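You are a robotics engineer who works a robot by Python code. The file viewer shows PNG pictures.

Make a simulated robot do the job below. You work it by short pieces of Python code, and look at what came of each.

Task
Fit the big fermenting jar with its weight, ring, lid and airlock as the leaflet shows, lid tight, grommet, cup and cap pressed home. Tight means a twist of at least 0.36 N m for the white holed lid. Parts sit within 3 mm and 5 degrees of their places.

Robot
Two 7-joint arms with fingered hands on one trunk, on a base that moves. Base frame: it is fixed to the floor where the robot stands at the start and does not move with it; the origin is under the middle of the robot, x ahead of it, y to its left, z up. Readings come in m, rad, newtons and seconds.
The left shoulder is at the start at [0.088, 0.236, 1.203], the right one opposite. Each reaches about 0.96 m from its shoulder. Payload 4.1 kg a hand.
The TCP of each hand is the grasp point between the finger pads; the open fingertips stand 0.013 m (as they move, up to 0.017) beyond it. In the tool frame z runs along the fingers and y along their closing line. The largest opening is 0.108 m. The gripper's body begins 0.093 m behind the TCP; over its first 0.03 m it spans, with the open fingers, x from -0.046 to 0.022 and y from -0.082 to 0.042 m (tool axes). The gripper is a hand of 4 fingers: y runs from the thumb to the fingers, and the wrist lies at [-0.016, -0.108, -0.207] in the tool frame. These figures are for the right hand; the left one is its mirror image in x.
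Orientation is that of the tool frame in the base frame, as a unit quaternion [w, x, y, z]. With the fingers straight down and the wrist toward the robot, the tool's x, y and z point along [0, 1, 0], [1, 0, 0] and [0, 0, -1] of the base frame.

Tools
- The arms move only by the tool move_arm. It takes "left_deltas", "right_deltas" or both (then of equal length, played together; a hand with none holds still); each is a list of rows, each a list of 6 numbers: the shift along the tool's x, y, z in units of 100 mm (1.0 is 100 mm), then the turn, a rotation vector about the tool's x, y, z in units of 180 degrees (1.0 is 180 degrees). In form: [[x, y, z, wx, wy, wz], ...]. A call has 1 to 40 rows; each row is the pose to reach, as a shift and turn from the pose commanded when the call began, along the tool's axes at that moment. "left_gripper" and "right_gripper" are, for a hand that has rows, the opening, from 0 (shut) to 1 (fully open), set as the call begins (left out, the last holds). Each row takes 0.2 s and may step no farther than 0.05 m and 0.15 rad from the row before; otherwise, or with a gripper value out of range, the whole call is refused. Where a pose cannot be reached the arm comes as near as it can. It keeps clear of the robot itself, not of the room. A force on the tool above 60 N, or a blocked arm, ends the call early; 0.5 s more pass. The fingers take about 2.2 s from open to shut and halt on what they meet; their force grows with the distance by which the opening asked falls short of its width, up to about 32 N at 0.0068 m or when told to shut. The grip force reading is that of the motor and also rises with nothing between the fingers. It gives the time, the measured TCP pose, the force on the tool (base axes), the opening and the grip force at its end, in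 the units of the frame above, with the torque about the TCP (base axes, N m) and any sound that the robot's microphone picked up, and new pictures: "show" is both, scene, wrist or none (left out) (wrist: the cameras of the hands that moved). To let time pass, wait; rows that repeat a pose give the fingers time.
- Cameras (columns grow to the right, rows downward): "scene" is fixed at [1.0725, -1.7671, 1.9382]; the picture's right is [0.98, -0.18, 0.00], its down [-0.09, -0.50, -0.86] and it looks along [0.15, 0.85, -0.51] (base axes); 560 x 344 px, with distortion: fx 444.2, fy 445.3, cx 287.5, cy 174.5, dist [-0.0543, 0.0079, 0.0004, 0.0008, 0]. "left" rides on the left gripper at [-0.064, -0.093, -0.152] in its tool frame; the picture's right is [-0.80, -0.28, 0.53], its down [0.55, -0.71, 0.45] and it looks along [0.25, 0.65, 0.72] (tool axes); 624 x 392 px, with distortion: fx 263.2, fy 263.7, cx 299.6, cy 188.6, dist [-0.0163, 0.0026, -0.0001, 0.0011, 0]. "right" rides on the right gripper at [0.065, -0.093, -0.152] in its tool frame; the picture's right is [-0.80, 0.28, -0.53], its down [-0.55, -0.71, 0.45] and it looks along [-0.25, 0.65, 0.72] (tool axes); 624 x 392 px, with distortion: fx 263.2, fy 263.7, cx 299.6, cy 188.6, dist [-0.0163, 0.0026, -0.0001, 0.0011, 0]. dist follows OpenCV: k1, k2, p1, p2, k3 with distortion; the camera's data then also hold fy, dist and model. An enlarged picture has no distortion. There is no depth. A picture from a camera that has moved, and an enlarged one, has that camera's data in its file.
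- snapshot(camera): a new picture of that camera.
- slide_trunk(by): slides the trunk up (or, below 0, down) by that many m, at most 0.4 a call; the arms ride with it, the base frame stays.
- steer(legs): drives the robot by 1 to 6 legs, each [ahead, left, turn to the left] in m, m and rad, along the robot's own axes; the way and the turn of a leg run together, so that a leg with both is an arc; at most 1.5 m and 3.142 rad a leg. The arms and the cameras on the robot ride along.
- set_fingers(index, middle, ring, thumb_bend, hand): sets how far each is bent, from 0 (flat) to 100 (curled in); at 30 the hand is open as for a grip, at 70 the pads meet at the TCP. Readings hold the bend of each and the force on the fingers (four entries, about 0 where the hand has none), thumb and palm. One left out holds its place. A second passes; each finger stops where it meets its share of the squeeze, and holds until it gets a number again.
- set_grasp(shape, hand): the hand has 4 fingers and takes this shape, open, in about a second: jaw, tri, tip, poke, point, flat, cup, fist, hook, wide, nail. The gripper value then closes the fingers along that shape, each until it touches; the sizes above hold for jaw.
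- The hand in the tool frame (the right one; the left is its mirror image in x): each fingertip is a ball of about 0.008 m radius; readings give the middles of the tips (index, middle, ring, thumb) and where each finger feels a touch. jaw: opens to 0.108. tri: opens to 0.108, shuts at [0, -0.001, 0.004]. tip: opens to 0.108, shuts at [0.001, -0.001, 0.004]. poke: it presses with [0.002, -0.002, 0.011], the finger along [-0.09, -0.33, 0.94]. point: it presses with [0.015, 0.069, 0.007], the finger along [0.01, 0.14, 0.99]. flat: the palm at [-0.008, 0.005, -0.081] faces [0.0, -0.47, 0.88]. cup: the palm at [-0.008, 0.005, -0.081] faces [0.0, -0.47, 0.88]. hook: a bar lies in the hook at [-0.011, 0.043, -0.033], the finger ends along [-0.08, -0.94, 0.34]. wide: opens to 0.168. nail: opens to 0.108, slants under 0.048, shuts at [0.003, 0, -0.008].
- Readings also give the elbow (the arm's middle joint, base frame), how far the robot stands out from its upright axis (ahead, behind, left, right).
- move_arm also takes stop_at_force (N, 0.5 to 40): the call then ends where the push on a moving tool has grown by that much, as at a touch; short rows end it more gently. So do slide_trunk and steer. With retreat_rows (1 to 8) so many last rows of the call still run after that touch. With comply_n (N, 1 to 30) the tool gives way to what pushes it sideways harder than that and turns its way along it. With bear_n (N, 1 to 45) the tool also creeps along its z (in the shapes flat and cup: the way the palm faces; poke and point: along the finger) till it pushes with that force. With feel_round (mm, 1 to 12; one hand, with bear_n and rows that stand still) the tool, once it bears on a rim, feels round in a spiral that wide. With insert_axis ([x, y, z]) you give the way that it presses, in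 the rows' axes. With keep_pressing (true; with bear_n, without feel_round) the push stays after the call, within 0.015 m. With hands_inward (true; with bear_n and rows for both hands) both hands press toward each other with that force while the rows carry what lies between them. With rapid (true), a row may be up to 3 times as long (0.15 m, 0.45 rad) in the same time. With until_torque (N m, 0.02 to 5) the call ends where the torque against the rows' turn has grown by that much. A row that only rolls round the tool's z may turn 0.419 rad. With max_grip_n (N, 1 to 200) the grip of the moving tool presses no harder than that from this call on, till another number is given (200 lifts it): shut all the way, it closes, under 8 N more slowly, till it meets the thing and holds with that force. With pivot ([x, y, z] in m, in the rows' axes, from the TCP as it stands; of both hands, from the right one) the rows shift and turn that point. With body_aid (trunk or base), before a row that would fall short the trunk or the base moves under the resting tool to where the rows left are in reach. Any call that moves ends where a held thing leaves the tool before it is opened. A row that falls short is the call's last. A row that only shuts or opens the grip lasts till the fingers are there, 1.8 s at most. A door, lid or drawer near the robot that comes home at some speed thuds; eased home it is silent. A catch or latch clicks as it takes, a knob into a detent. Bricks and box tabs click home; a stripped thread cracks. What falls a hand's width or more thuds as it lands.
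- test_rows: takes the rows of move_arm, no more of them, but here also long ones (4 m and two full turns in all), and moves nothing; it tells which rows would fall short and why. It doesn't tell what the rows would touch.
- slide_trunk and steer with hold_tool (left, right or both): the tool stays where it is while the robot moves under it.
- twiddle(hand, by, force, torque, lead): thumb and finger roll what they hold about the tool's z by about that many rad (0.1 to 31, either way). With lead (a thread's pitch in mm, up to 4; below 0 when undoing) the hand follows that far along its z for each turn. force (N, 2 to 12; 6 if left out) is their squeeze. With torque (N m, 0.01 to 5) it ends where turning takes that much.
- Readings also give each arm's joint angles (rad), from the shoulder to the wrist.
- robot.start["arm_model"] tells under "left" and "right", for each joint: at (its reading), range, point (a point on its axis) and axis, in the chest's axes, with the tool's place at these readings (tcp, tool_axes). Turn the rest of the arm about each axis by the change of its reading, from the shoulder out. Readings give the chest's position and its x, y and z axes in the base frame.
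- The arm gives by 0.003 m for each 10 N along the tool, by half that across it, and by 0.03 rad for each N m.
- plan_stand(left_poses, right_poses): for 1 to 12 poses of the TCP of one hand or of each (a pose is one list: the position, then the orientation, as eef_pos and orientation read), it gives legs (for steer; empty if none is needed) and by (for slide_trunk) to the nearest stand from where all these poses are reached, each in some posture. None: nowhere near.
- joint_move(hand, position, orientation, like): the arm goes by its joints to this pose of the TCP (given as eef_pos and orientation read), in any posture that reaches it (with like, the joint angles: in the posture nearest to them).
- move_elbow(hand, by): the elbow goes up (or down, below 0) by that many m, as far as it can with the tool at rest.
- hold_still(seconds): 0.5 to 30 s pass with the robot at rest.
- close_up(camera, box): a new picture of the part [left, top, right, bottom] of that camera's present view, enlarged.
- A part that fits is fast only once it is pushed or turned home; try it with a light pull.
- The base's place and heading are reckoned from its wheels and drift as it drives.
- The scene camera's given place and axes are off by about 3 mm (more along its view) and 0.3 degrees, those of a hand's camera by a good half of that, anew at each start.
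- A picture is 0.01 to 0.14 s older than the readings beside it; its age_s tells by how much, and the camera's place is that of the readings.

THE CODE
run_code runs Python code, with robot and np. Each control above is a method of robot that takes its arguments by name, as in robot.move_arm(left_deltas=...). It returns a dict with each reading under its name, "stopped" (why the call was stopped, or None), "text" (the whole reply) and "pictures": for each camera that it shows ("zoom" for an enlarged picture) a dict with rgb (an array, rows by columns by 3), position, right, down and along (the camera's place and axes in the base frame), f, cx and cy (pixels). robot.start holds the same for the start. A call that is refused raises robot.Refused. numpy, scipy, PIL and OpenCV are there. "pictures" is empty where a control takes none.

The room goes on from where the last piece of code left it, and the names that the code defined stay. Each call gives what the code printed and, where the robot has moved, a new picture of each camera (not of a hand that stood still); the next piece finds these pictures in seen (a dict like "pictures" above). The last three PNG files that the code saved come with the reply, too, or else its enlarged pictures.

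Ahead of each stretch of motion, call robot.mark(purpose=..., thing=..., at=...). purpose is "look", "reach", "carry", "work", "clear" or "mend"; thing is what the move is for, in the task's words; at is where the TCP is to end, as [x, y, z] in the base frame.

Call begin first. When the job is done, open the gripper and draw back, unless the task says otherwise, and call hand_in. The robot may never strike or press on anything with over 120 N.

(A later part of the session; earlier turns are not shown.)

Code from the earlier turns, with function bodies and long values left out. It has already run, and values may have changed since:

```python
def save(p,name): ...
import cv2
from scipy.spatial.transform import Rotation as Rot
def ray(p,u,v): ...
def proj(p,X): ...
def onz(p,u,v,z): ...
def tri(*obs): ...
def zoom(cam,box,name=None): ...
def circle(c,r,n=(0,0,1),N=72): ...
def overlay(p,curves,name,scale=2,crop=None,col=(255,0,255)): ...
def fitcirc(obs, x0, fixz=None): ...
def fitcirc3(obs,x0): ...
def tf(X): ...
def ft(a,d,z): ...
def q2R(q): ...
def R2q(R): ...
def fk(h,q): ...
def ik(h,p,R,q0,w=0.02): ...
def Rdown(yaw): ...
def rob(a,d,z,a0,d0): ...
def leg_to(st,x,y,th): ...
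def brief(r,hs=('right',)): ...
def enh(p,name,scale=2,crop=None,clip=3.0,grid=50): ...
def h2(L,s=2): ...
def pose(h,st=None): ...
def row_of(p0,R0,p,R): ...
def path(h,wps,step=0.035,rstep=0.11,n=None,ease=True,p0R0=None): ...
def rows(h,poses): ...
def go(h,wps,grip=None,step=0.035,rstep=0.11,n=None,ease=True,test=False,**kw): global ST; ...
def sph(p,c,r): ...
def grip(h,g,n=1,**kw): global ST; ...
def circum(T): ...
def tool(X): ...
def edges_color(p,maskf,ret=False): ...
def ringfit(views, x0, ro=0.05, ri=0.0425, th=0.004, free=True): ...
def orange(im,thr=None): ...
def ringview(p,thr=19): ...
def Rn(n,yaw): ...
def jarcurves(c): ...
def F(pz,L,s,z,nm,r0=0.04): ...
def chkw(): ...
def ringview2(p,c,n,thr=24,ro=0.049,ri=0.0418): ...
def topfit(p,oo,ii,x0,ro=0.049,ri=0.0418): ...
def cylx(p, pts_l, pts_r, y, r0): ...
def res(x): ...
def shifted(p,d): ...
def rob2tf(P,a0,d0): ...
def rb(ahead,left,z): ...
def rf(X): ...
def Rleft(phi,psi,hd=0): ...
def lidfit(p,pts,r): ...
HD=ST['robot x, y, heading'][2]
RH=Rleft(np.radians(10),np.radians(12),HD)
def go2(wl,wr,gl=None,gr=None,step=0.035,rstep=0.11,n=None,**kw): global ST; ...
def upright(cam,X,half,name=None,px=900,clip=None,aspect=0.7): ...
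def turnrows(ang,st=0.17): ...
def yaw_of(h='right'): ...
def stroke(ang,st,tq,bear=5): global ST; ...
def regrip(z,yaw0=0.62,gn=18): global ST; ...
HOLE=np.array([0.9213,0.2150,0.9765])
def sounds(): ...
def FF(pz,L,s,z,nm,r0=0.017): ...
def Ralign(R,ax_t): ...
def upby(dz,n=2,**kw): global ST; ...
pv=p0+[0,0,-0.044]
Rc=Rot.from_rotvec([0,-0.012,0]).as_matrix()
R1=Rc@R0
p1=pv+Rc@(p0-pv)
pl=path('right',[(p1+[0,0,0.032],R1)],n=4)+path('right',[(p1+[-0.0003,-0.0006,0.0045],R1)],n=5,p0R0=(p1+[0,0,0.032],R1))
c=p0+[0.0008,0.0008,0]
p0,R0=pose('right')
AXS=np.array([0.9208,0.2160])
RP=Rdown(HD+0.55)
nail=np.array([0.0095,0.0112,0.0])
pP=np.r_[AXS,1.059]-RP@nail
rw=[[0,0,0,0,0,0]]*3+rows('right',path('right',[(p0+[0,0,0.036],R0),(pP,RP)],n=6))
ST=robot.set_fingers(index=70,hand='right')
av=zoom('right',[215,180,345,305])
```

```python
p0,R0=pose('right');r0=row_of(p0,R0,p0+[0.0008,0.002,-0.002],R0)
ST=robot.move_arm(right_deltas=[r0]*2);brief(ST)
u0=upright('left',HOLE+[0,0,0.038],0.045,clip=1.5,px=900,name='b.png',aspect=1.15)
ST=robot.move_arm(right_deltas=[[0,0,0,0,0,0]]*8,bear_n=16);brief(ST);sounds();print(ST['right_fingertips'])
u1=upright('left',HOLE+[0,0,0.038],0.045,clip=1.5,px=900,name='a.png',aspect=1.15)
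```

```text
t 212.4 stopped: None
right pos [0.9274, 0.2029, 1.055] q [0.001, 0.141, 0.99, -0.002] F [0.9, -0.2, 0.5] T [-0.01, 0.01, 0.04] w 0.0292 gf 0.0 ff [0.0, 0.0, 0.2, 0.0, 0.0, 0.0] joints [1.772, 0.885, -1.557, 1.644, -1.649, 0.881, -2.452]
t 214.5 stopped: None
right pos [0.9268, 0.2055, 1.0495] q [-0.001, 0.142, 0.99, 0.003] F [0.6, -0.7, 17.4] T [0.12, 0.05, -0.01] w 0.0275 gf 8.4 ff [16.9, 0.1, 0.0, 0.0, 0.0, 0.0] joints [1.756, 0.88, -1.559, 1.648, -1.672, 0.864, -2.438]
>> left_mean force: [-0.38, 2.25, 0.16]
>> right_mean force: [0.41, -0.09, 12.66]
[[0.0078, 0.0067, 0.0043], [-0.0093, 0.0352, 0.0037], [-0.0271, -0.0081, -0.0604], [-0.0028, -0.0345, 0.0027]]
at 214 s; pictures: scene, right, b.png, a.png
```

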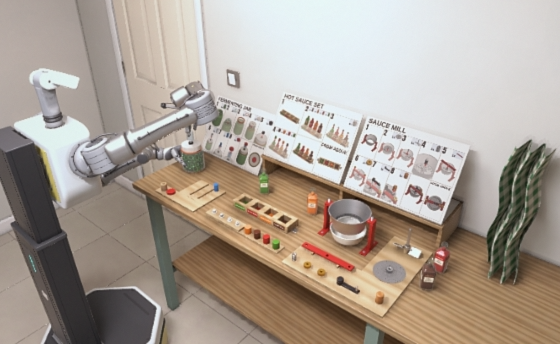

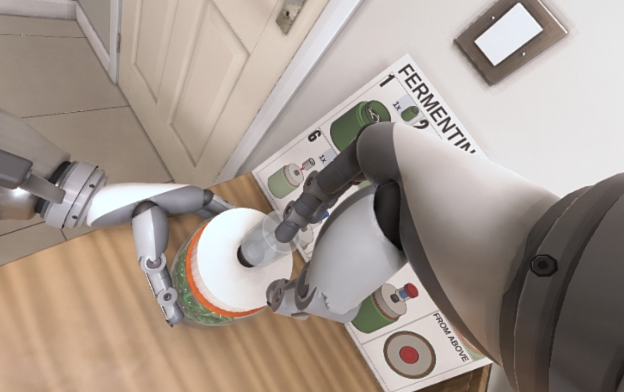

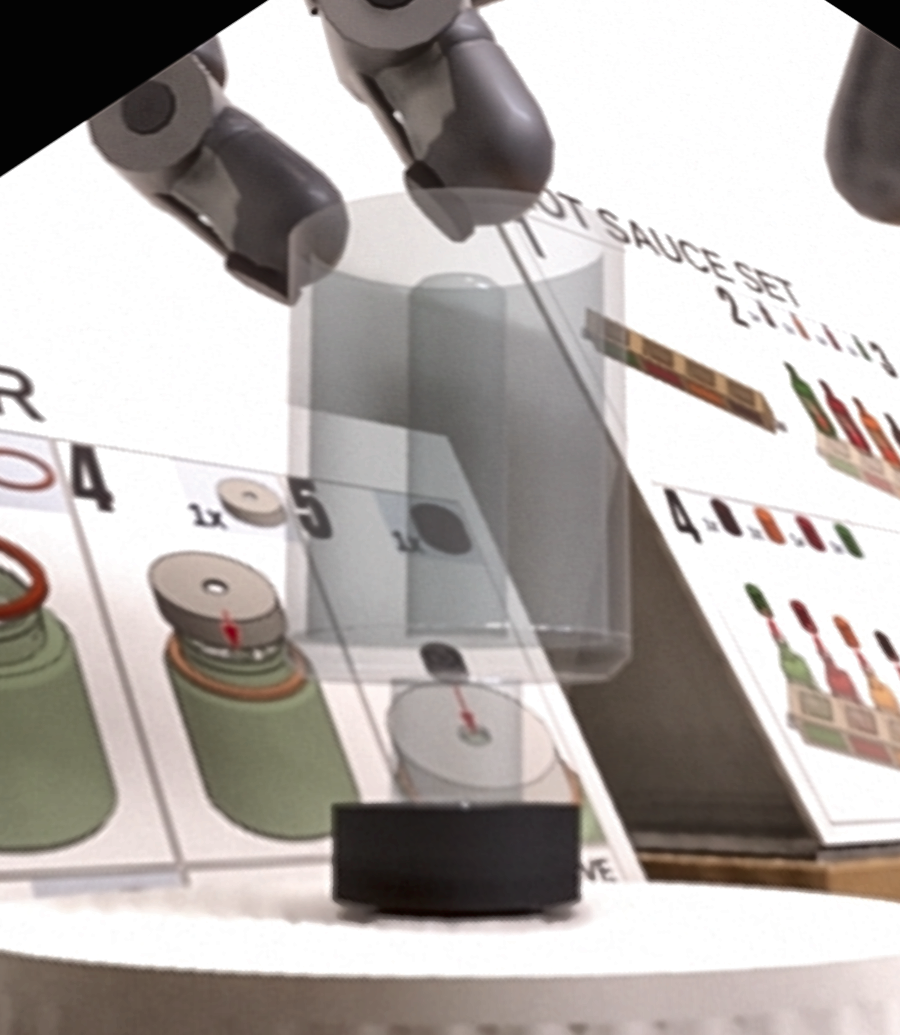

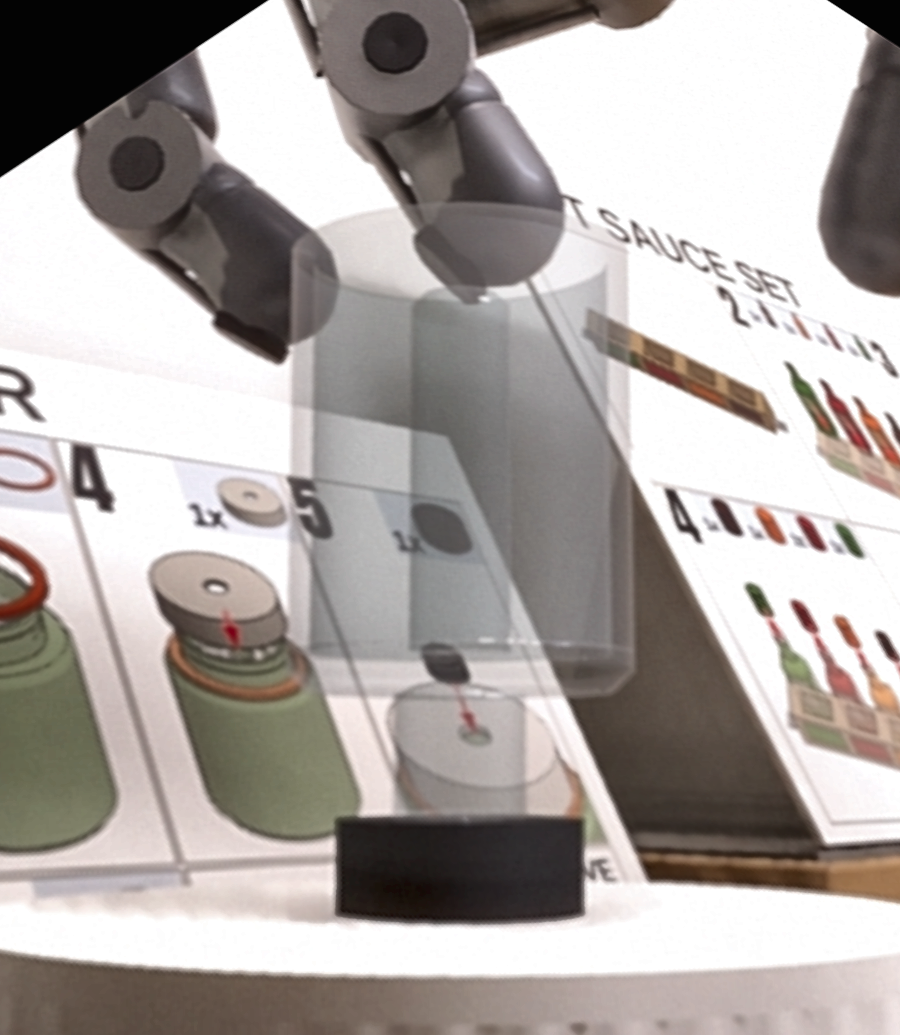

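```python
robot.mark(purpose='mend',thing='airlock',at=[0.9222,0.2172,1.015])
p0,R0=pose('right')
go('right',[(p0+[0,0,0.018],R0)],n=3);sounds()
u1=upright('left',HOLE+[0,0,0.038],0.045,clip=1.5,px=900,name='b.png',aspect=1.15)
RA2=q2R(np.array([0.006,0.138,0.99,-0.023]));pA=np.array([0.9220,0.2170,1.0148])
go('right',[(np.r_[pA[:2],1.060]+[0.0005,-0.002,0],RA2),(pA+[0,0,0.02],RA2),(pA,RA2)],grip=0.56,step=0.009);sounds()
u1=upright('left',HOLE+[0,0,0.038],0.055,clip=1.5,px=1000,name='a.png',aspect=0.9)
```

```text
t 215.6 stopped: None
right pos [0.9287, 0.2032, 1.059] q [-0.001, 0.142, 0.99, -0.001] F [-0.8, -0.7, -0.2] T [-0.03, 0.0, -0.02] w 0.0448 gf 0.0 ff [0.0, 0.0, 0.1, 0.1, 0.2, 0.0] joints [1.77, 0.887, -1.55, 1.644, -1.648, 0.887, -2.457]
t 217.9 stopped: None
right pos [0.9194, 0.2183, 1.0148] q [0.005, 0.137, 0.99, -0.021] F [0.0, 0.4, 1.3] T [-0.01, 0.01, 0.02] w 0.0585 gf 0.0 ff [0.1, 0.0, 0.0, 0.0, 0.1, 0.0] joints [1.726, 0.805, -1.574, 1.593, -1.693, 0.878, -2.44]
at 218 s; pictures: scene, right, b.png, a.png
```

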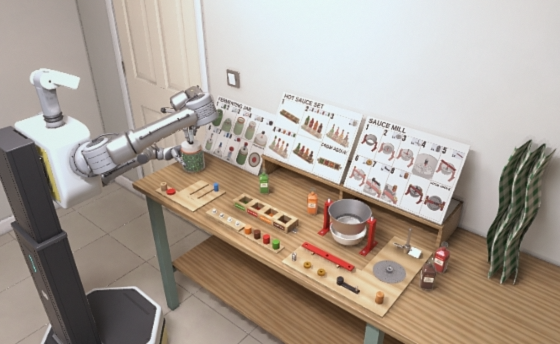

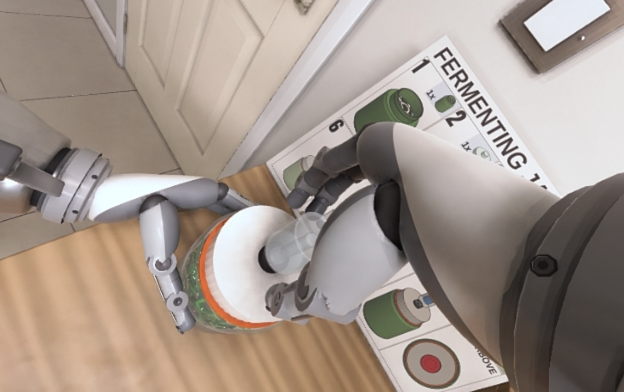

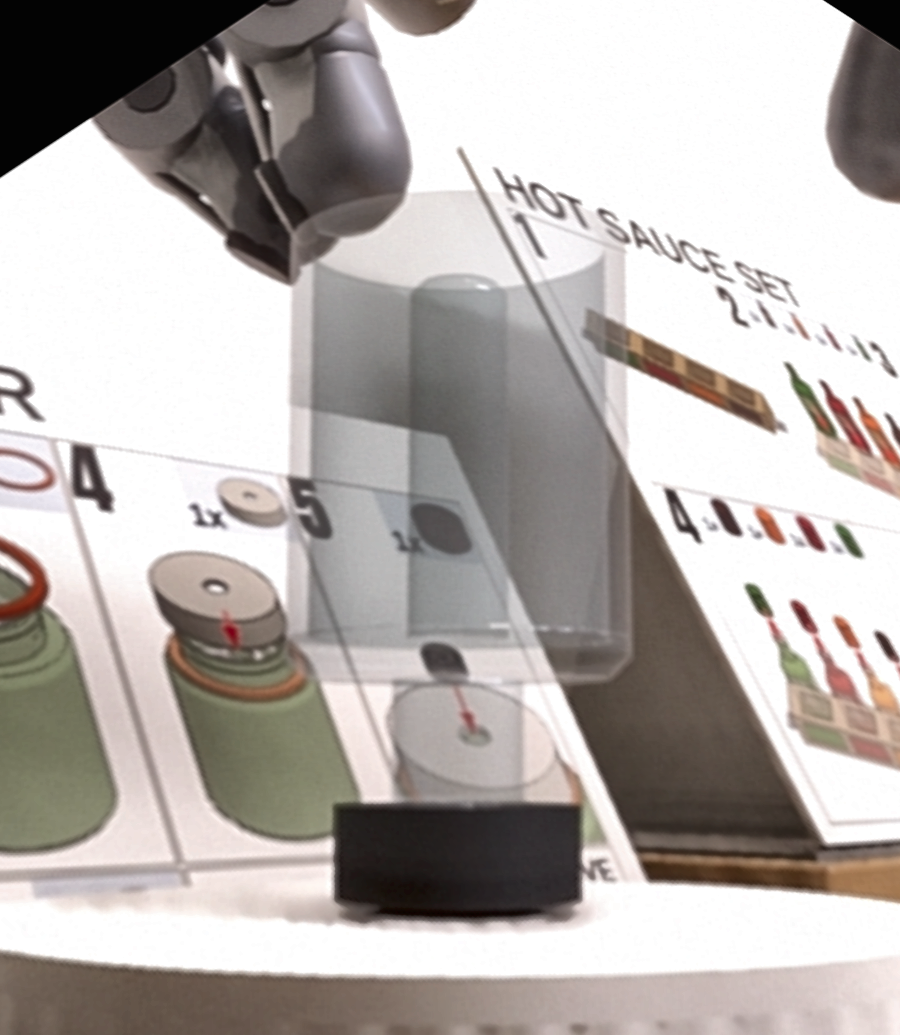

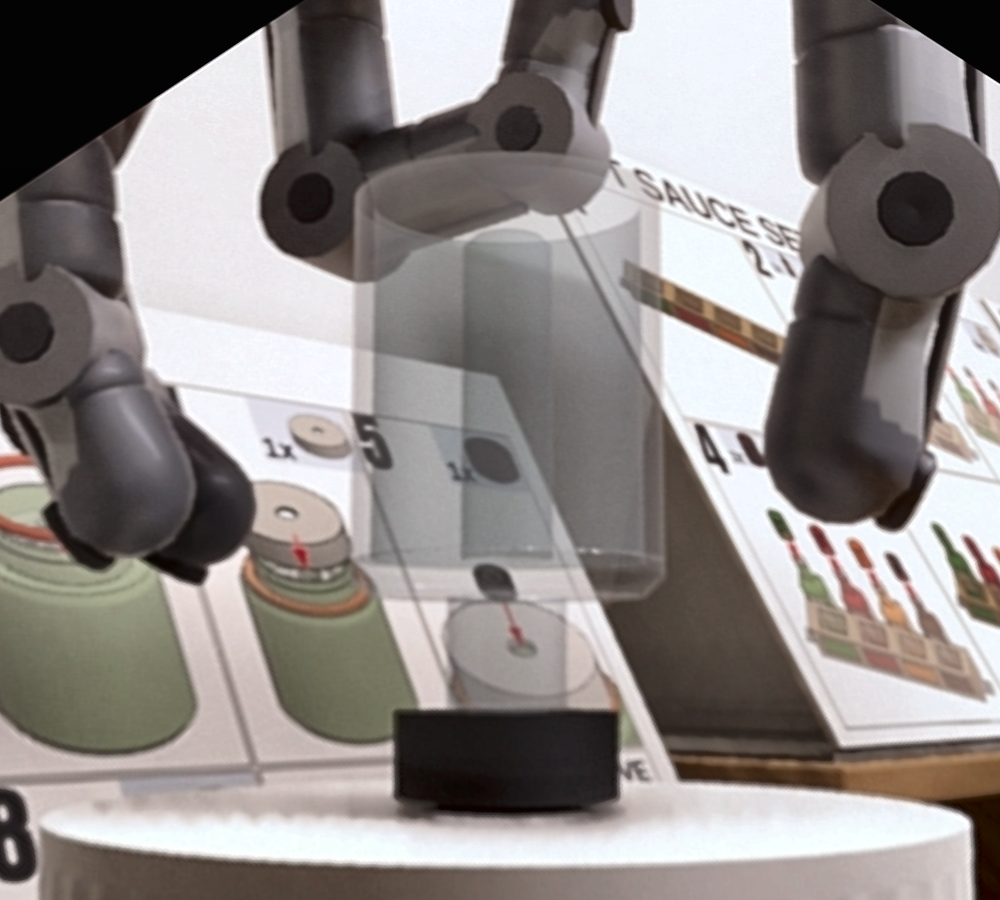

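```python
np.set_printoptions(precision=4, suppress=True)
print(RH)
print(pose('left')); print(pose('right'))
print(ST['text'] if 'text' in ST else ST.keys())
upright('left',HOLE+[0,0,0.038],0.045,aspect=1.15,name='a.png')
upright('scene',[0.9495,0.2,0.99],0.12,name='b.png')
```

```text
[[-0.1645  0.6117  0.7738]
 [ 0.1272  0.7911 -0.5984]
 [-0.9781  0.     -0.2079]]
(array([0.9209, 0.214 , 0.8952]), array([[-0.1629,  0.6208,  0.7669],
       [ 0.1311,  0.784 , -0.6068],
       [-0.9779,  0.0017, -0.2091]]))
(array([0.9194, 0.2183, 1.0148]), array([[-0.9624,  0.2717,  0.0041],
       [ 0.2712,  0.9616, -0.043 ],
       [-0.0157, -0.0402, -0.9991]]))
t: 217.9
left_eef_pos: [0.9209, 0.214, 0.8952]
left_orientation: [0.594, 0.256, 0.734, -0.206]
left_contact_force: [-2.3, 0.8, 0.0]
left_torque: [0.04, -0.09, -0.11]
left_grip_width: 0.1072
left_grasp_force: 25.6
left_shape: wide
left_bend: [31.0, 30.0, 30.0, 37.0]
left_finger forces: [11.6, 10.7, 7.8, 0.0, 31.0, 0.1]
left_fingertips: [[-0.0087, 0.0619, 0.0019], [0.0086, 0.0607, 0.0052], [0.0265, 0.0617, 0.0013], [0.0073, -0.0587, 0.0024]]
left_touch: [[-0.0121, 0.0538, -0.0223], [0.0087, 0.0557, 0.0051], [0.0261, 0.0565, 0.0019], [0.0059, -0.0525, -0.0056]]
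left_joint angles: [0.25, 0.232, -0.468, 1.899, 0.545, -0.59, 1.262]
left_elbow: [0.379, 0.1509, 0.8284]
right_eef_pos: [0.9194, 0.2183, 1.0148]
right_orientation: [0.005, 0.137, 0.99, -0.021]
right_contact_force: [0.0, 0.4, 1.3]
right_torque: [-0.01, 0.01, 0.02]
right_grip_width: 0.0585
right_grasp_force: 0.0
right_shape: tri
right_bend: [48.0, 48.0, 95.0, 49.0]
right_finger forces: [0.1, 0.0, 0.0, 0.0, 0.1, 0.0]
right_fingertips: [[0.0095, 0.0383, 0.0041], [-0.0089, 0.0382, 0.0043], [-0.0271, -0.0081, -0.0604], [-0.0042, -0.0378, 0.0025]]
right_joint angles: [1.726, 0.805, -1.574, 1.593, -1.693, 0.878, -2.44]
right_elbow: [1.0118, -0.1874, 1.3104]
right joints allow a turn about the tool's z of: [2.967, -0.175]
trunk travel left (down, up): [-0.694, 0.246]
robot x, y, heading: [0.4449, -0.2136, 0.738]
stands out: [0.717, 0.289, 0.38, 0.444]
chest position: [0.4451, -0.2073, 1.188]
chest axes: [[0.7401, 0.6724, -0.0041], [-0.6724, 0.7402, -0.0003], [0.0029, 0.0029, 1.0]]
at 218 s; pictures: a.png, b.png
```

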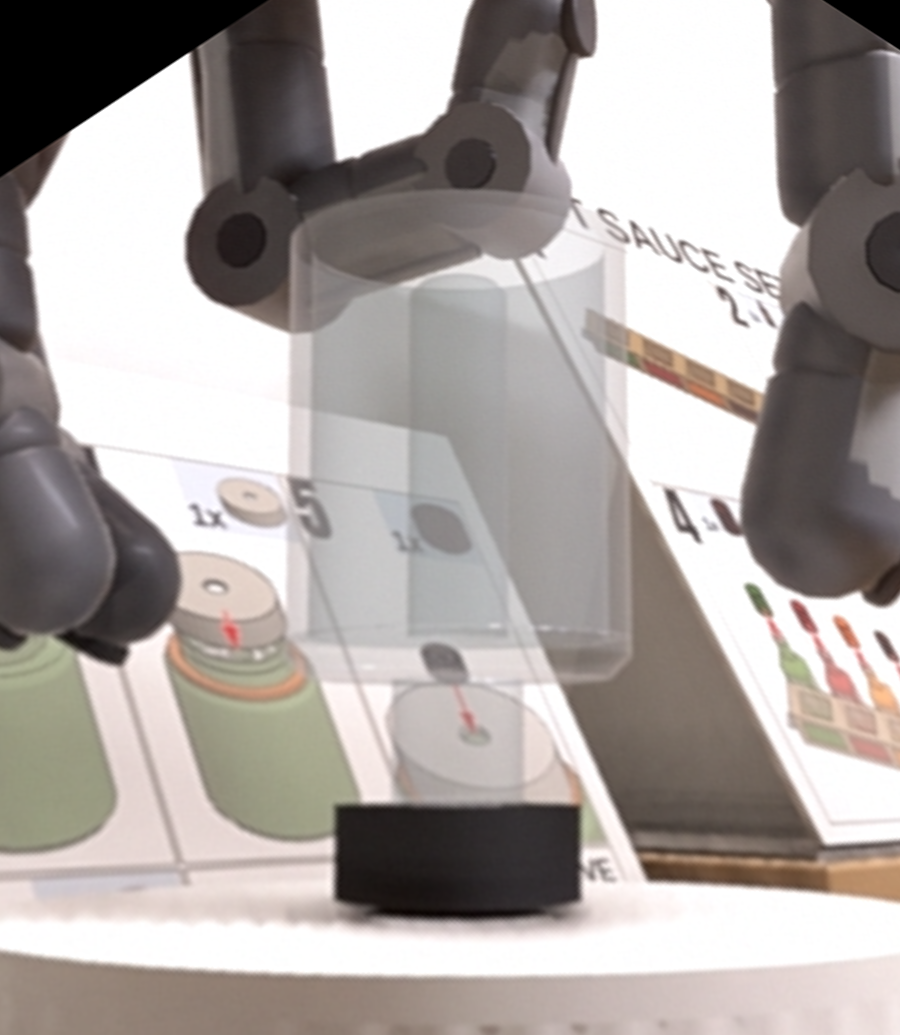

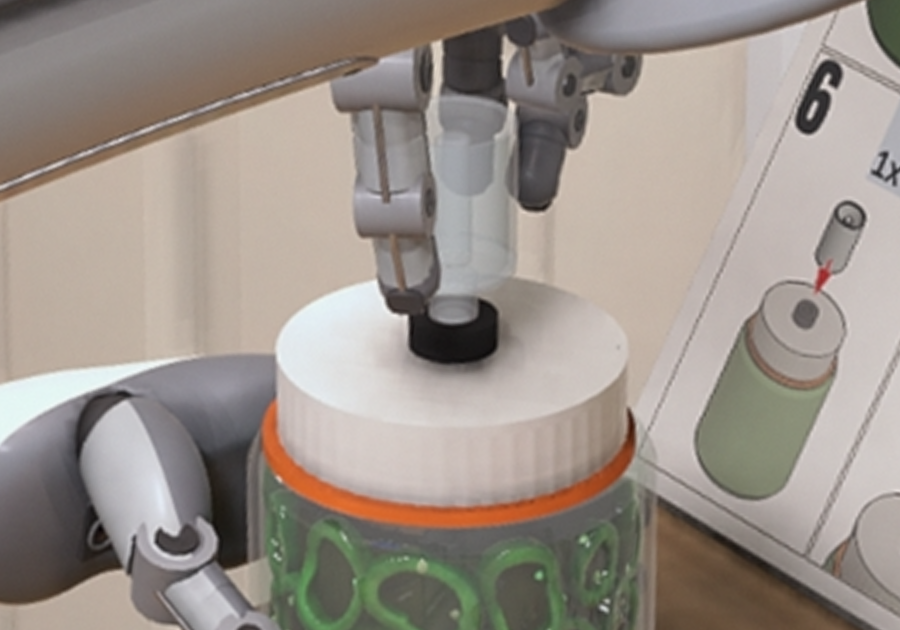

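```python
from scipy.spatial.transform import Rotation as Rot
RG=Rleft(np.radians(10),np.radians(16),HD)@Rot.from_rotvec([0,0,-np.radians(14.5)]).as_matrix()
print(RG)
AX=np.array([0.9215,0.2158])
mid=np.array([-0.004,0,0.0035])
pG=np.array([*AX,0.990])-RG@mid
print(pG)
for nm,t in dict(ix=[-0.009,0.019,0.004],th=[0.0007,-0.019,0.003],ixo=[-0.009,0.09,-0.02],mido=[0.009,0.095,-0.02],ringo=[0.027,0.095,-0.024],tho=[0.01,-0.09,-0.018],cam=[-0.064,-0.093,-0.152],wrist=[0.016,-0.108,-0.207]).items():
    X=pG+RG@np.array(t);print(nm,X,np.linalg.norm(X[:2]-AX).round(4))
RT=q2R([0.006,0.138,0.99,-0.023])
pR=np.array([0.9220,0.2170,1.026])
N=8
L=rows('left',path('left',[(pG,RG)],n=N));Rr=rows('right',path('right',[(pR,RT)],n=N))
print(np.array(L));print(np.array(Rr))
print(robot.test_rows(left_deltas=L,right_deltas=Rr)['text'])
```

```text
[[-0.3643  0.5377  0.7604]
 [-0.0348  0.8081 -0.588 ]
 [-0.9306 -0.2407 -0.2756]]
[0.9174 0.2177 0.9872]
ix [0.9339 0.231  0.9899] 0.0197
th [0.9092 0.2006 0.9903] 0.0196
ixo [0.9538 0.3025 0.9795] 0.0926
mido [0.95   0.3059 0.9615] 0.0945
ringo [0.9404 0.3077 0.9459] 0.0938
tho [0.8517 0.1552 1.0046] 0.0924
cam [0.7751 0.2342 1.1111] 0.1475
wrist [0.6961 0.2516 1.0554] 0.2282
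[[-0.0783  0.0008 -0.0213 -0.0005  0.0019 -0.0072]
 [-0.1848  0.0018 -0.0503 -0.0013  0.0044 -0.017 ]
 [-0.3101  0.0031 -0.0844 -0.0022  0.0074 -0.0286]
 [-0.4447  0.0044 -0.121  -0.0031  0.0106 -0.041 ]
 [-0.5794  0.0058 -0.1576 -0.004   0.0139 -0.0534]
 [-0.7046  0.007  -0.1917 -0.0049  0.0169 -0.0649]
 [-0.8111  0.0081 -0.2207 -0.0056  0.0194 -0.0747]
 [-0.8895  0.0089 -0.242  -0.0062  0.0213 -0.0819]]
[[-0.0027 -0.0009 -0.0098  0.0001 -0.0001  0.0001]
 [-0.0063 -0.0021 -0.0231  0.0002 -0.0002  0.0001]
 [-0.0106 -0.0035 -0.0388  0.0004 -0.0003  0.0002]
 [-0.0152 -0.005  -0.0556  0.0006 -0.0004  0.0003]
 [-0.0197 -0.0065 -0.0725  0.0008 -0.0005  0.0004]
 [-0.024  -0.0079 -0.0881  0.0009 -0.0006  0.0005]
 [-0.0276 -0.0091 -0.1014  0.0011 -0.0007  0.0006]
 [-0.0303 -0.0099 -0.1112  0.0012 -0.0008  0.0006]]
every row is in reach
left fingertips at the last pose, as now bent (base frame): [[0.956, 0.266, 0.981], [0.952, 0.262, 0.963], [0.942, 0.265, 0.948], [0.885, 0.168, 0.995]]
right fingertips at the last pose, as now bent (base frame): [[0.924, 0.256, 1.019], [0.943, 0.25, 1.02], [0.947, 0.204, 1.086], [0.917, 0.179, 1.024]]
at 218 s; pictures: scene
```

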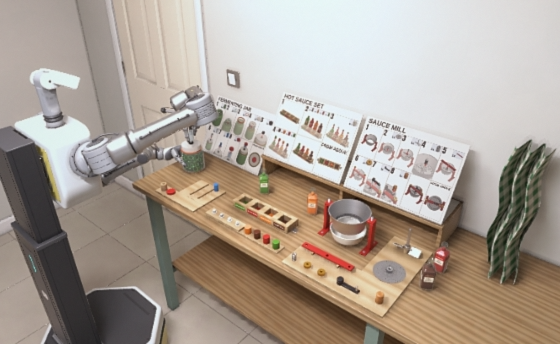

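```python
robot.mark(purpose='mend',thing='grommet',at=[float(v) for v in pG])
Z=[0,0,0,0,0,0]
pGc=pG-np.array([0.0007,-0.0007,0.0005])
L=[Z,Z]+rows('left',path('left',[(pGc,RG)],n=7));Rr=rows('right',path('right',[(pR,RT)],n=9))
ST=robot.move_arm(left_deltas=L,right_deltas=Rr,left_gripper=1.0);brief(ST,('left','right'));sounds()
print(ST['left_fingertips'],ST['left_bend'])
if ST['stopped'] is None:
    ST=robot.set_fingers(index=52,thumb_bend=52,hand='left');brief(ST,('left',));print(ST['left_fingertips'],ST['left_bend'])
pl,Rl=pose('left');print([ (pl+Rl@np.array(t)).round(4) for t in ST['left_fingertips']])
va=upright('left',HOLE+[0,0,0.01],0.055,name='a.png')
vb=upright('scene',[0.9495,0.2,0.995],0.065,name='b.png')
vc=upright('right',HOLE+[0,0,0.01],0.06,name='c.png')
```

```text
t 220.1 stopped: None
left pos [0.9179, 0.2183, 0.9879] q [0.541, 0.161, 0.782, -0.263] F [-0.7, 0.8, 0.8] T [0.02, -0.01, 0.0] w 0.1662 gf 0.3 ff [0.1, 0.0, 0.1, 0.0, 0.1, 0.0] joints [0.407, 0.227, -0.41, 2.094, 0.431, -1.105, 1.656]
right pos [0.9236, 0.2156, 1.0251] q [0.006, 0.138, 0.99, -0.025] F [0.0, 0.2, 0.2] T [0.0, 0.0, 0.0] w 0.0585 gf 0.1 ff [0.0, 0.0, 0.1, 0.1, 0.0, 0.1] joints [1.74, 0.813, -1.567, 1.59, -1.67, 0.895, -2.461]
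[[-0.0087, 0.0904, -0.0186], [0.0095, 0.0921, -0.019], [0.0283, 0.0917, -0.0232], [0.0098, -0.0897, -0.0158]] [12.0, 14.0, 10.0, 0.0]
t 221.4 stopped: None
left pos [0.9177, 0.2182, 0.9875] q [0.541, 0.161, 0.782, -0.263] F [-0.8, 0.3, 0.4] T [0.0, 0.01, 0.01] w 0.0954 gf 0.1 ff [0.0, 0.0, 0.0, 0.0, 0.1, 0.0] joints [0.405, 0.229, -0.412, 2.094, 0.431, -1.103, 1.655]
[[-0.0106, 0.0558, 0.001], [0.0095, 0.0921, -0.019], [0.0283, 0.0917, -0.0232], [0.0059, -0.0512, 0.0043]] [35.0, 14.0, 10.0, 0.0]
[array([0.9523, 0.2631, 0.9839]), array([0.9492, 0.3036, 0.962 ]), array([0.939 , 0.3051, 0.9458]), array([0.8914, 0.174 , 0.993 ])]
at 221 s; pictures: scene, right, left, a.png, b.png, c.png
```

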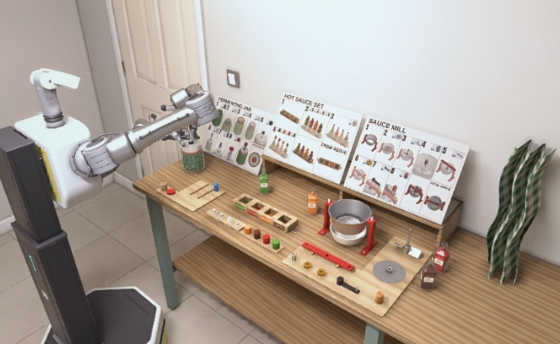

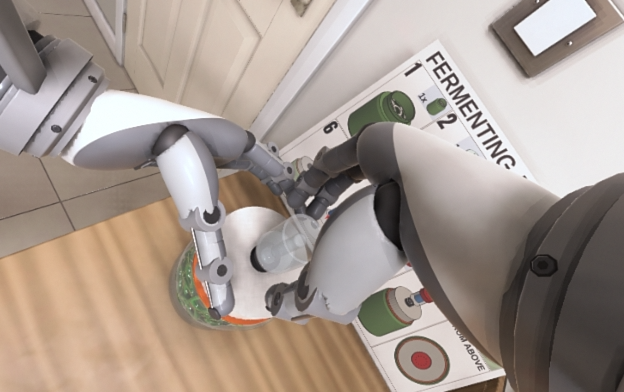

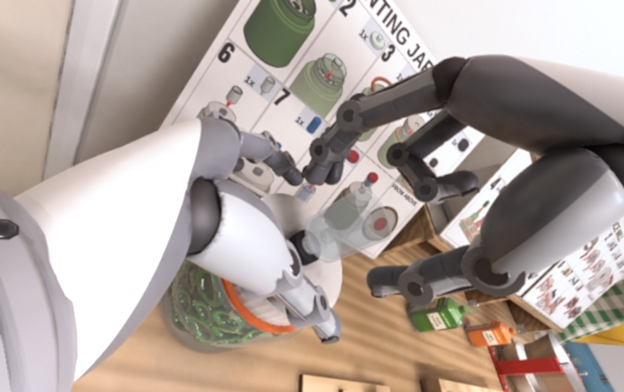

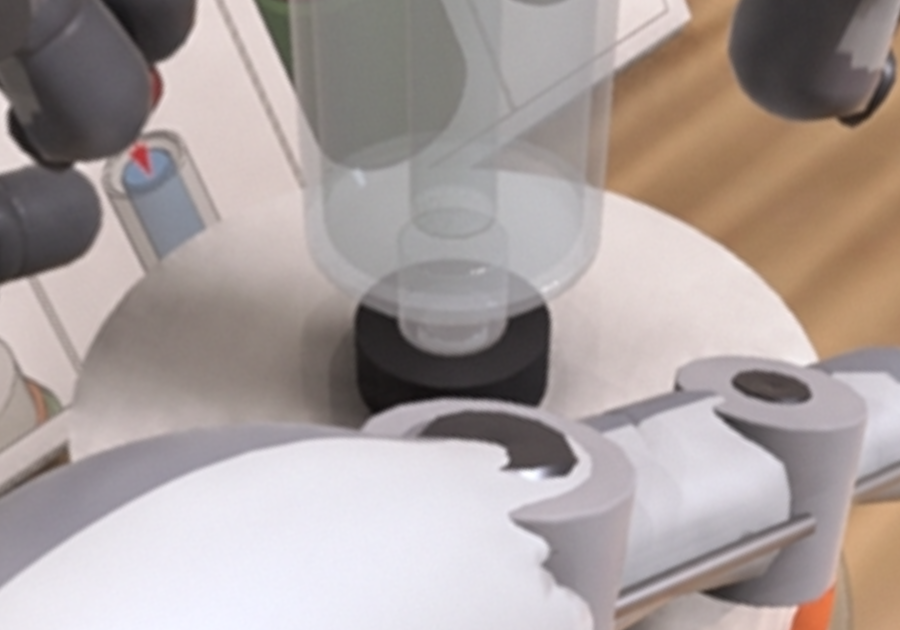

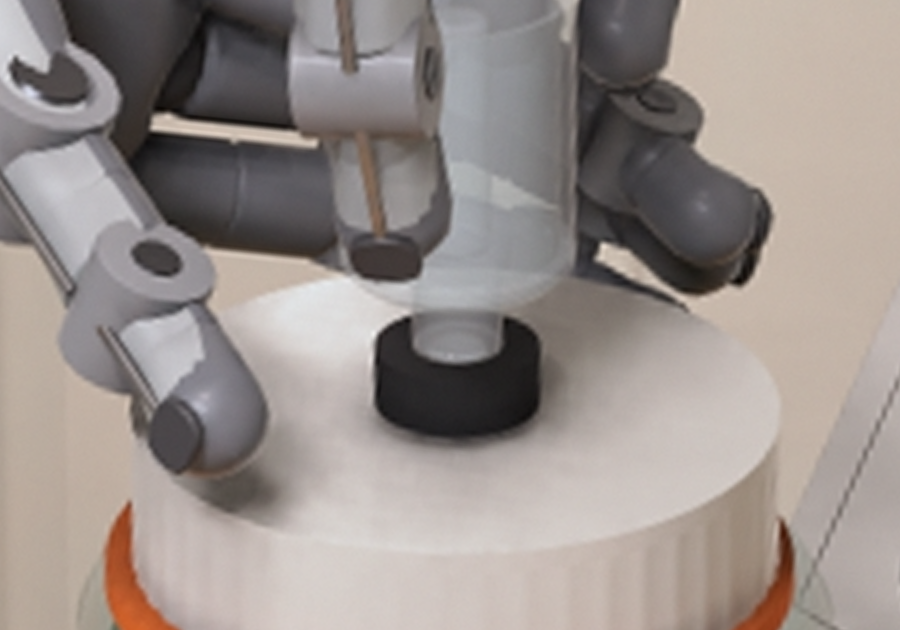

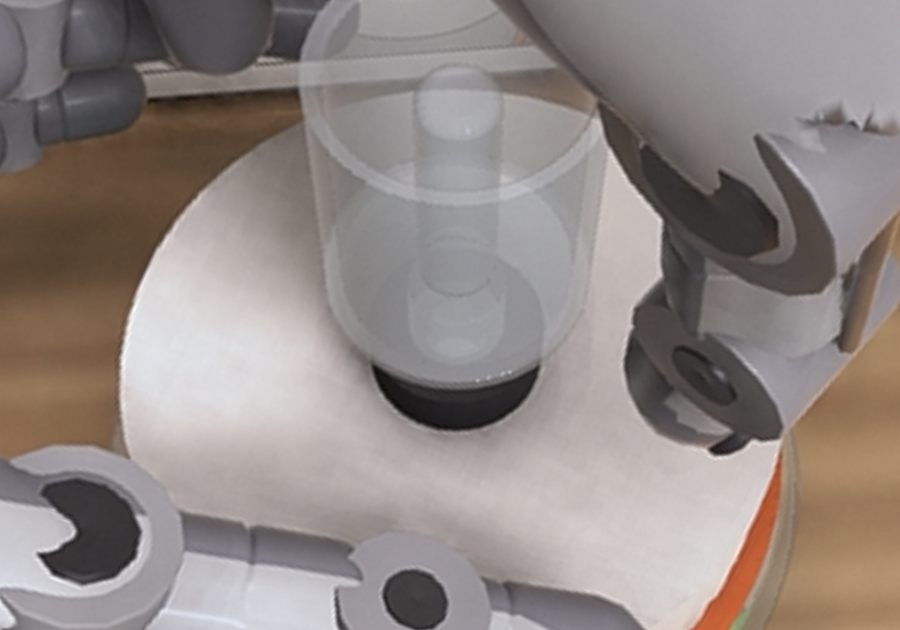

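```python
s=robot.snapshot(camera='scene');print([k for k in s.keys()]);print(s['text'][:1500])
def mk(v,pts,off=np.zeros(3),r=0.008):
    im=v['rgb'].copy()
    for X in pts:
        X=np.array(X)+off;d=X-v['position'];zc=d@v['along']
        u=v['cx']+v['f']*(d@v['right'])/zc;w=v['cy']+v['f']*(d@v['down'])/zc
        cv2.circle(im,(int(round(u)),int(round(w))),int(round(v['f']*r/zc)),(255,0,0),1);cv2.drawMarker(im,(int(round(u)),int(round(w))),(255,0,0),cv2.MARKER_CROSS,8,1)
    return im
def ring(im,v,C,r,col=(0,255,0)):
    a=np.linspace(0,2*np.pi,72);X=np.array(C)+r*np.stack([np.cos(a),np.sin(a),0*a],1);d=X-v['position'];zc=d@v['along']
    P=np.stack([v['cx']+v['f']*(d@v['right'])/zc,v['cy']+v['f']*(d@v['down'])/zc],1)
    cv2.polylines(im,[np.round(P*8).astype(np.int32)],True,col,1,cv2.LINE_AA,3)
from PIL import Image
pl,Rl=pose('left');tips=[pl+Rl@np.array(t) for t in ST['left_fingertips']]
for cam,nm,c in(('left','a.png',HOLE+[0,0,0.01]),('right','c.png',HOLE+[0,0,0.01])):
    v=upright(cam,c,0.075,px=1000)
    im=mk(v,[tips[0],tips[3]])
    ring(im,v,[*AX,0.9837],0.012);ring(im,v,[*AX,0.9742],0.012);ring(im,v,[*AX,0.973],0.047,(0,0,255))
    Image.fromarray(im).save(nm)
v=upright('scene',[0.9495,0.2,0.995],0.075,px=1000)
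im=mk(v,[tips[0],tips[3]],off=np.array([0.9495-AX[0],0.2-AX[1],0.0]))
ring(im,v,[0.9495,0.2,0.9837],0.012);ring(im,v,[0.9495,0.2,0.9742],0.012);ring(im,v,[0.9495,0.2,0.973],0.047,(0,0,255))
Image.fromarray(im).save('b.png')
```

```text
['stopped', 'text', 'taken', 'pictures']
taken
at 221 s; pictures: a.png, c.png, b.png
```

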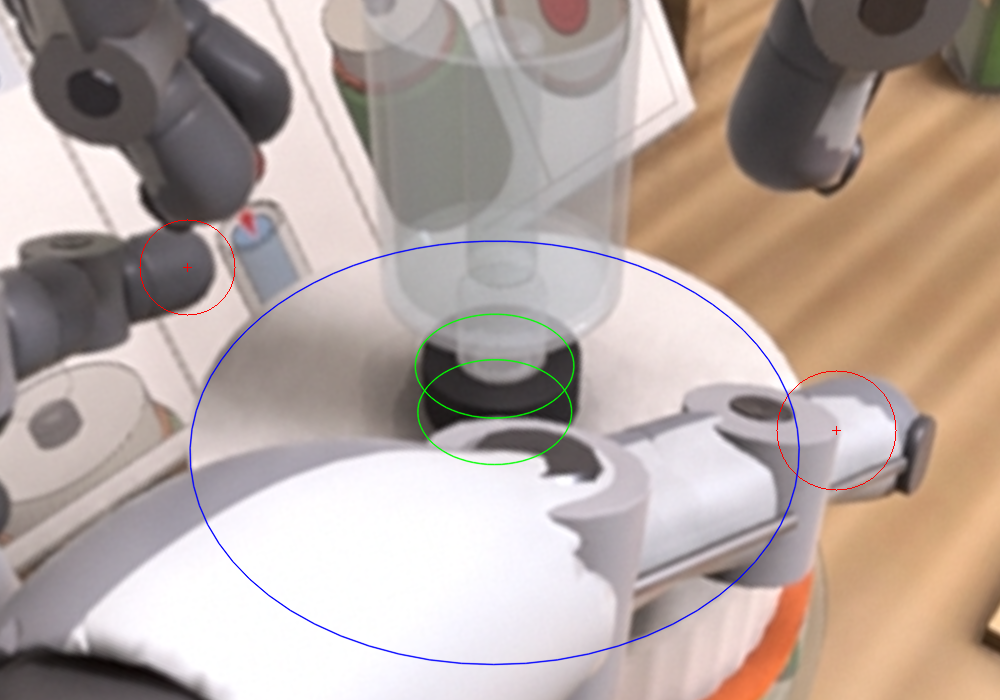

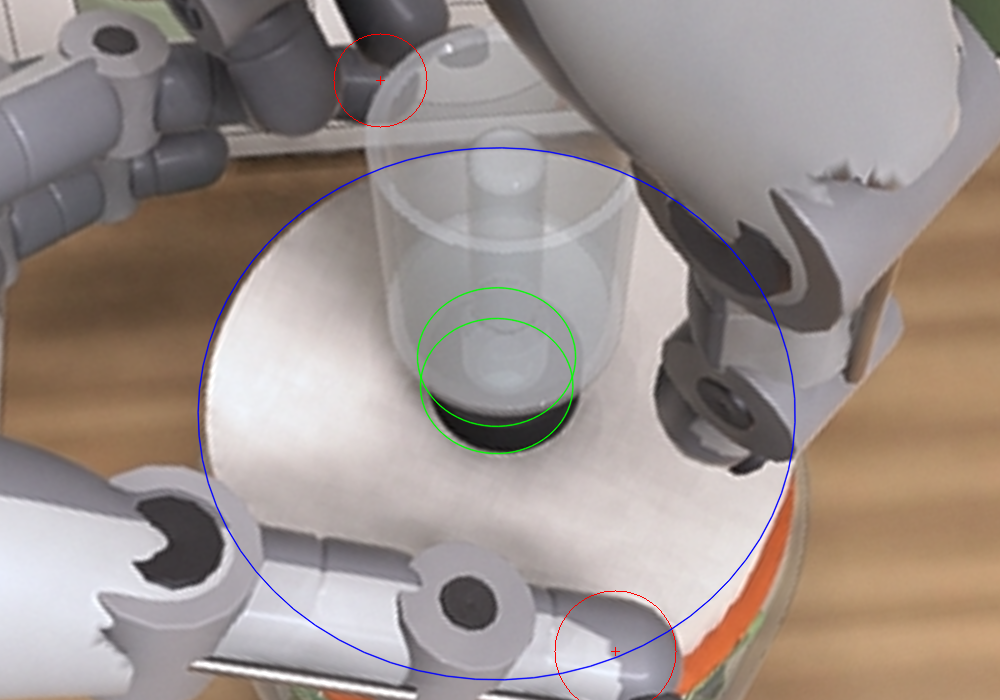

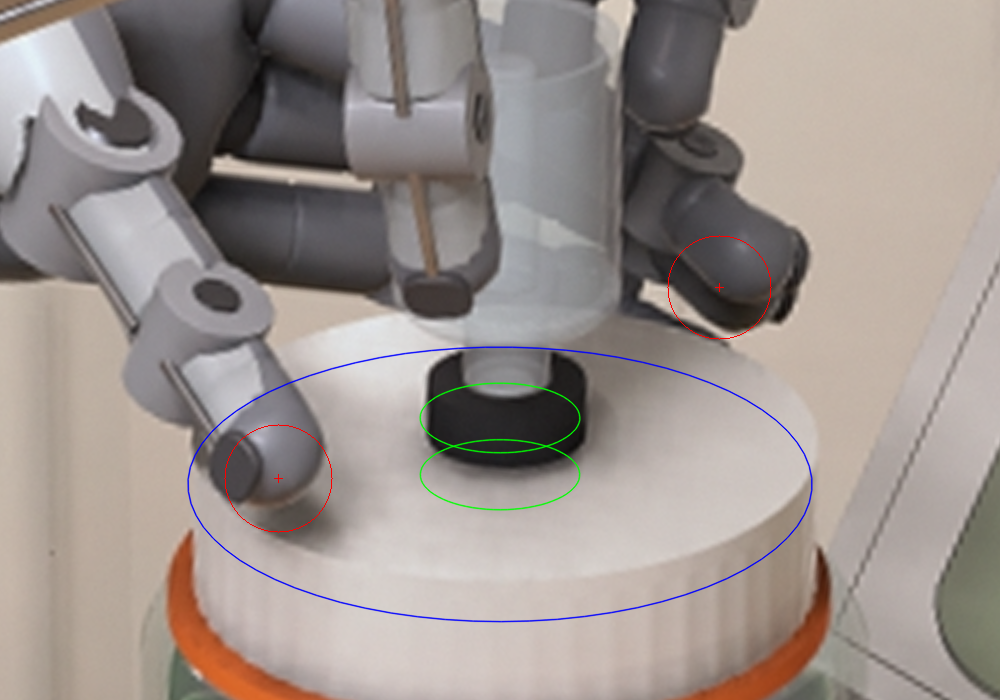

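```python
ST=robot.set_fingers(index=56,thumb_bend=56,hand='left');brief(ST,('left',));print(ST['left_fingertips'],ST['left_bend'],ST['left_touch'] if 'left_touch' in ST else None)
def views(half=0.05):
    pl,Rl=pose('left');tips=[pl+Rl@np.array(t) for t in ST['left_fingertips']]
    print('tips',tips[0],tips[3],'r',np.linalg.norm(tips[0][:2]-AX),np.linalg.norm(tips[3][:2]-AX))
    for cam,nm,c in(('left','a.png',HOLE+[0,0,0.01]),('right','c.png',HOLE+[0,0,0.01])):
        v=upright(cam,c,half,px=900)
        im=mk(v,[tips[0],tips[3]])
        ring(im,v,[*AX,0.9837],0.012)
        Image.fromarray(im).save(nm)
    so=np.array([0.9495-AX[0]+0.001,0.2-AX[1],0.0055])
    v=upright('scene',np.array([*AX,0.99])+so,half,px=900)
    im=mk(v,[tips[0],tips[3]],off=so)
    ring(im,v,np.array([*AX,0.9837])+so,0.012)
    Image.fromarray(im).save('b.png')
views()
```

```text
t 222.7 stopped: None
left pos [0.9177, 0.2183, 0.9876] q [0.541, 0.161, 0.782, -0.263] F [-0.4, 1.5, 0.0] T [0.0, -0.01, 0.02] w 0.0581 gf 0.1 ff [0.0, 0.0, 0.0, 0.0, 0.0, 0.0] joints [0.405, 0.229, -0.412, 2.094, 0.431, -1.103, 1.655]
[[-0.0096, 0.0261, 0.0043], [0.0095, 0.0921, -0.019], [0.0283, 0.0917, -0.0232], [0.0053, -0.0445, 0.0048]] [56.0, 14.0, 10.0, 21.0] None
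tips [0.9385 0.2372 0.9892] [0.8956 0.1793 0.9919] r 0.02733020580969744 0.04479762608548578
at 223 s; pictures: scene, left, a.png, c.png, b.png
```

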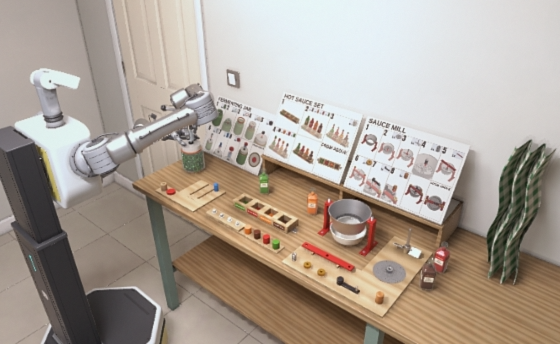

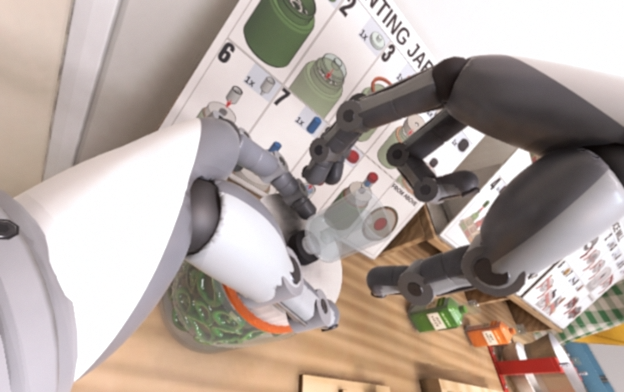

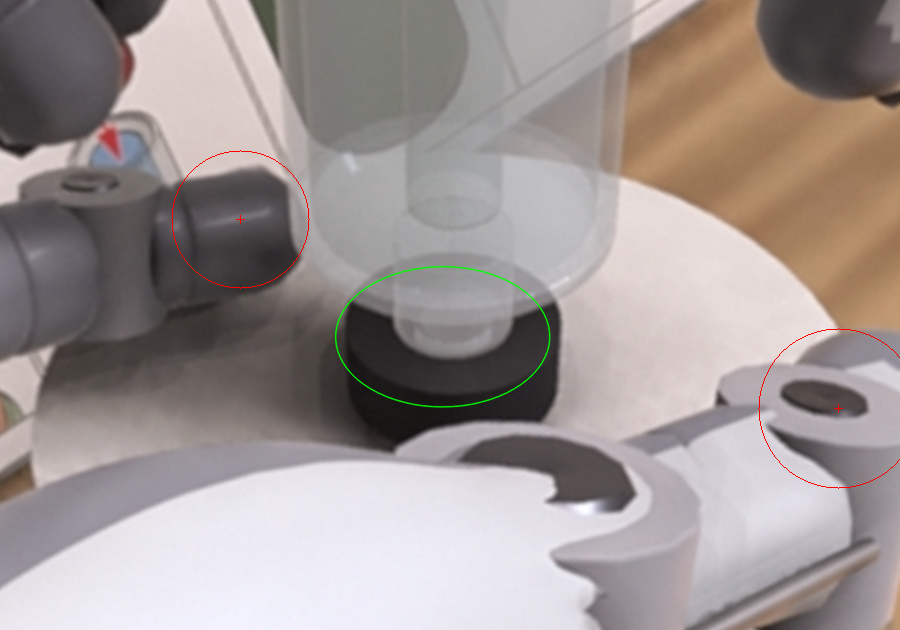

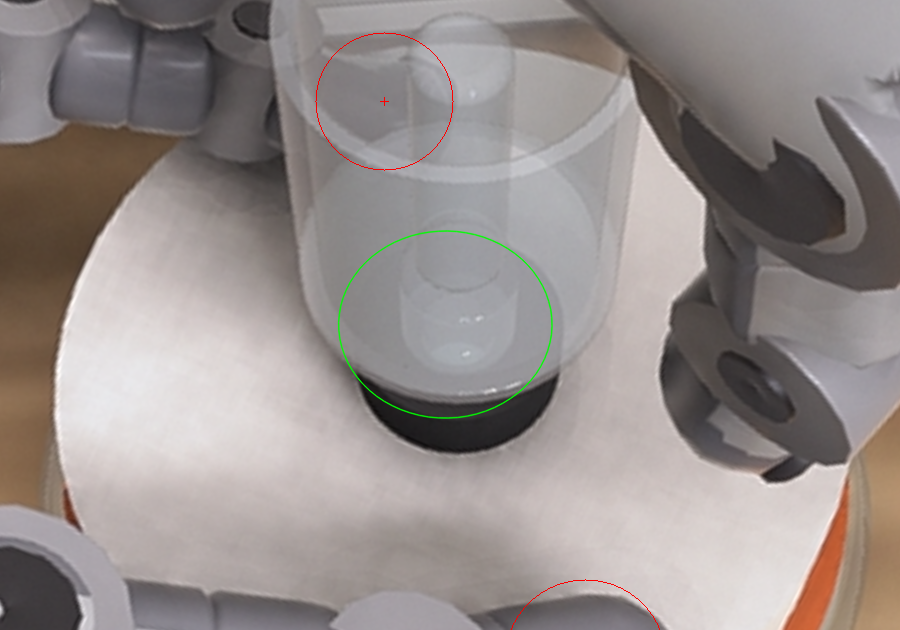

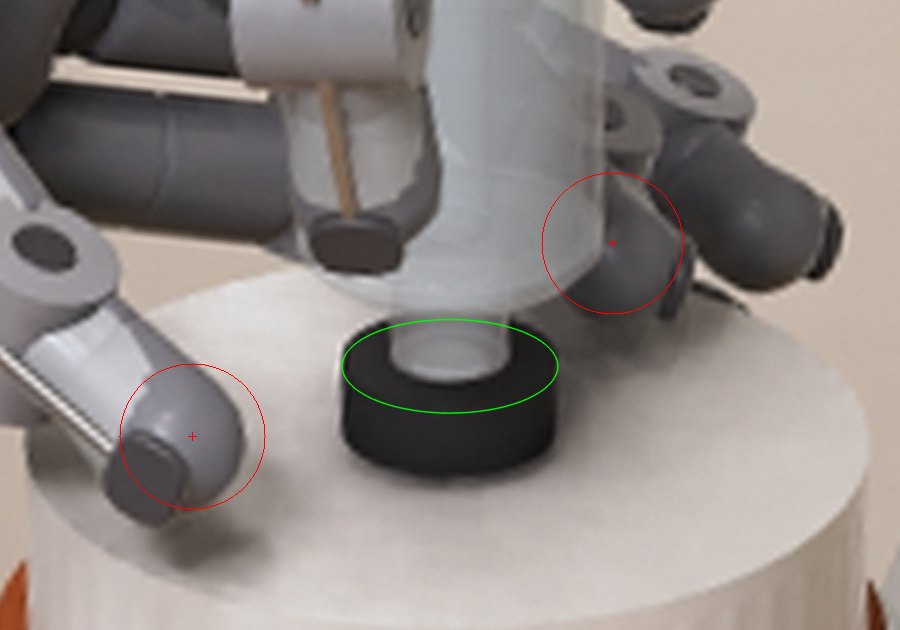

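```python
print(ST['text'][:300])
ST=robot.set_fingers(thumb_bend=56,hand='left');brief(ST,('left',));print(ST['left_fingertips'],ST['left_bend'],ST['left_touch'] if 'left_touch' in ST else None)
views()
```

```text
t: 222.7
left_eef_pos: [0.9177, 0.2183, 0.9876]
left_orientation: [0.541, 0.161, 0.782, -0.263]
left_contact_force: [-0.4, 1.5, 0.0]
left_mean force: [0.06, 0.22, 0.05]
left_torque: [0.0, -0.01, 0.02]
left_grip_width: 0.0581
left_grasp_force: 0.1
left_shape: fingers
left_bend: [56.0, 14.0, 10.0, 21.
t 224.0 stopped: None
left pos [0.9177, 0.2183, 0.9875] q [0.541, 0.161, 0.782, -0.263] F [-0.3, -0.1, 0.5] T [0.02, 0.01, 0.01] w 0.0519 gf 0.0 ff [0.0, 0.0, 0.0, 0.1, 0.0, 0.1] joints [0.405, 0.229, -0.412, 2.094, 0.431, -1.103, 1.655]
[[-0.0096, 0.0261, 0.0043], [0.0095, 0.0921, -0.019], [0.0283, 0.0917, -0.0232], [0.0033, -0.0392, 0.0045]] [56.0, 14.0, 10.0, 32.0] None
tips [0.9385 0.2372 0.9891] [0.8989 0.1838 0.9925] r 0.02733020580969744 0.03916773183918232
at 224 s; pictures: scene, left, a.png, c.png, b.png
```

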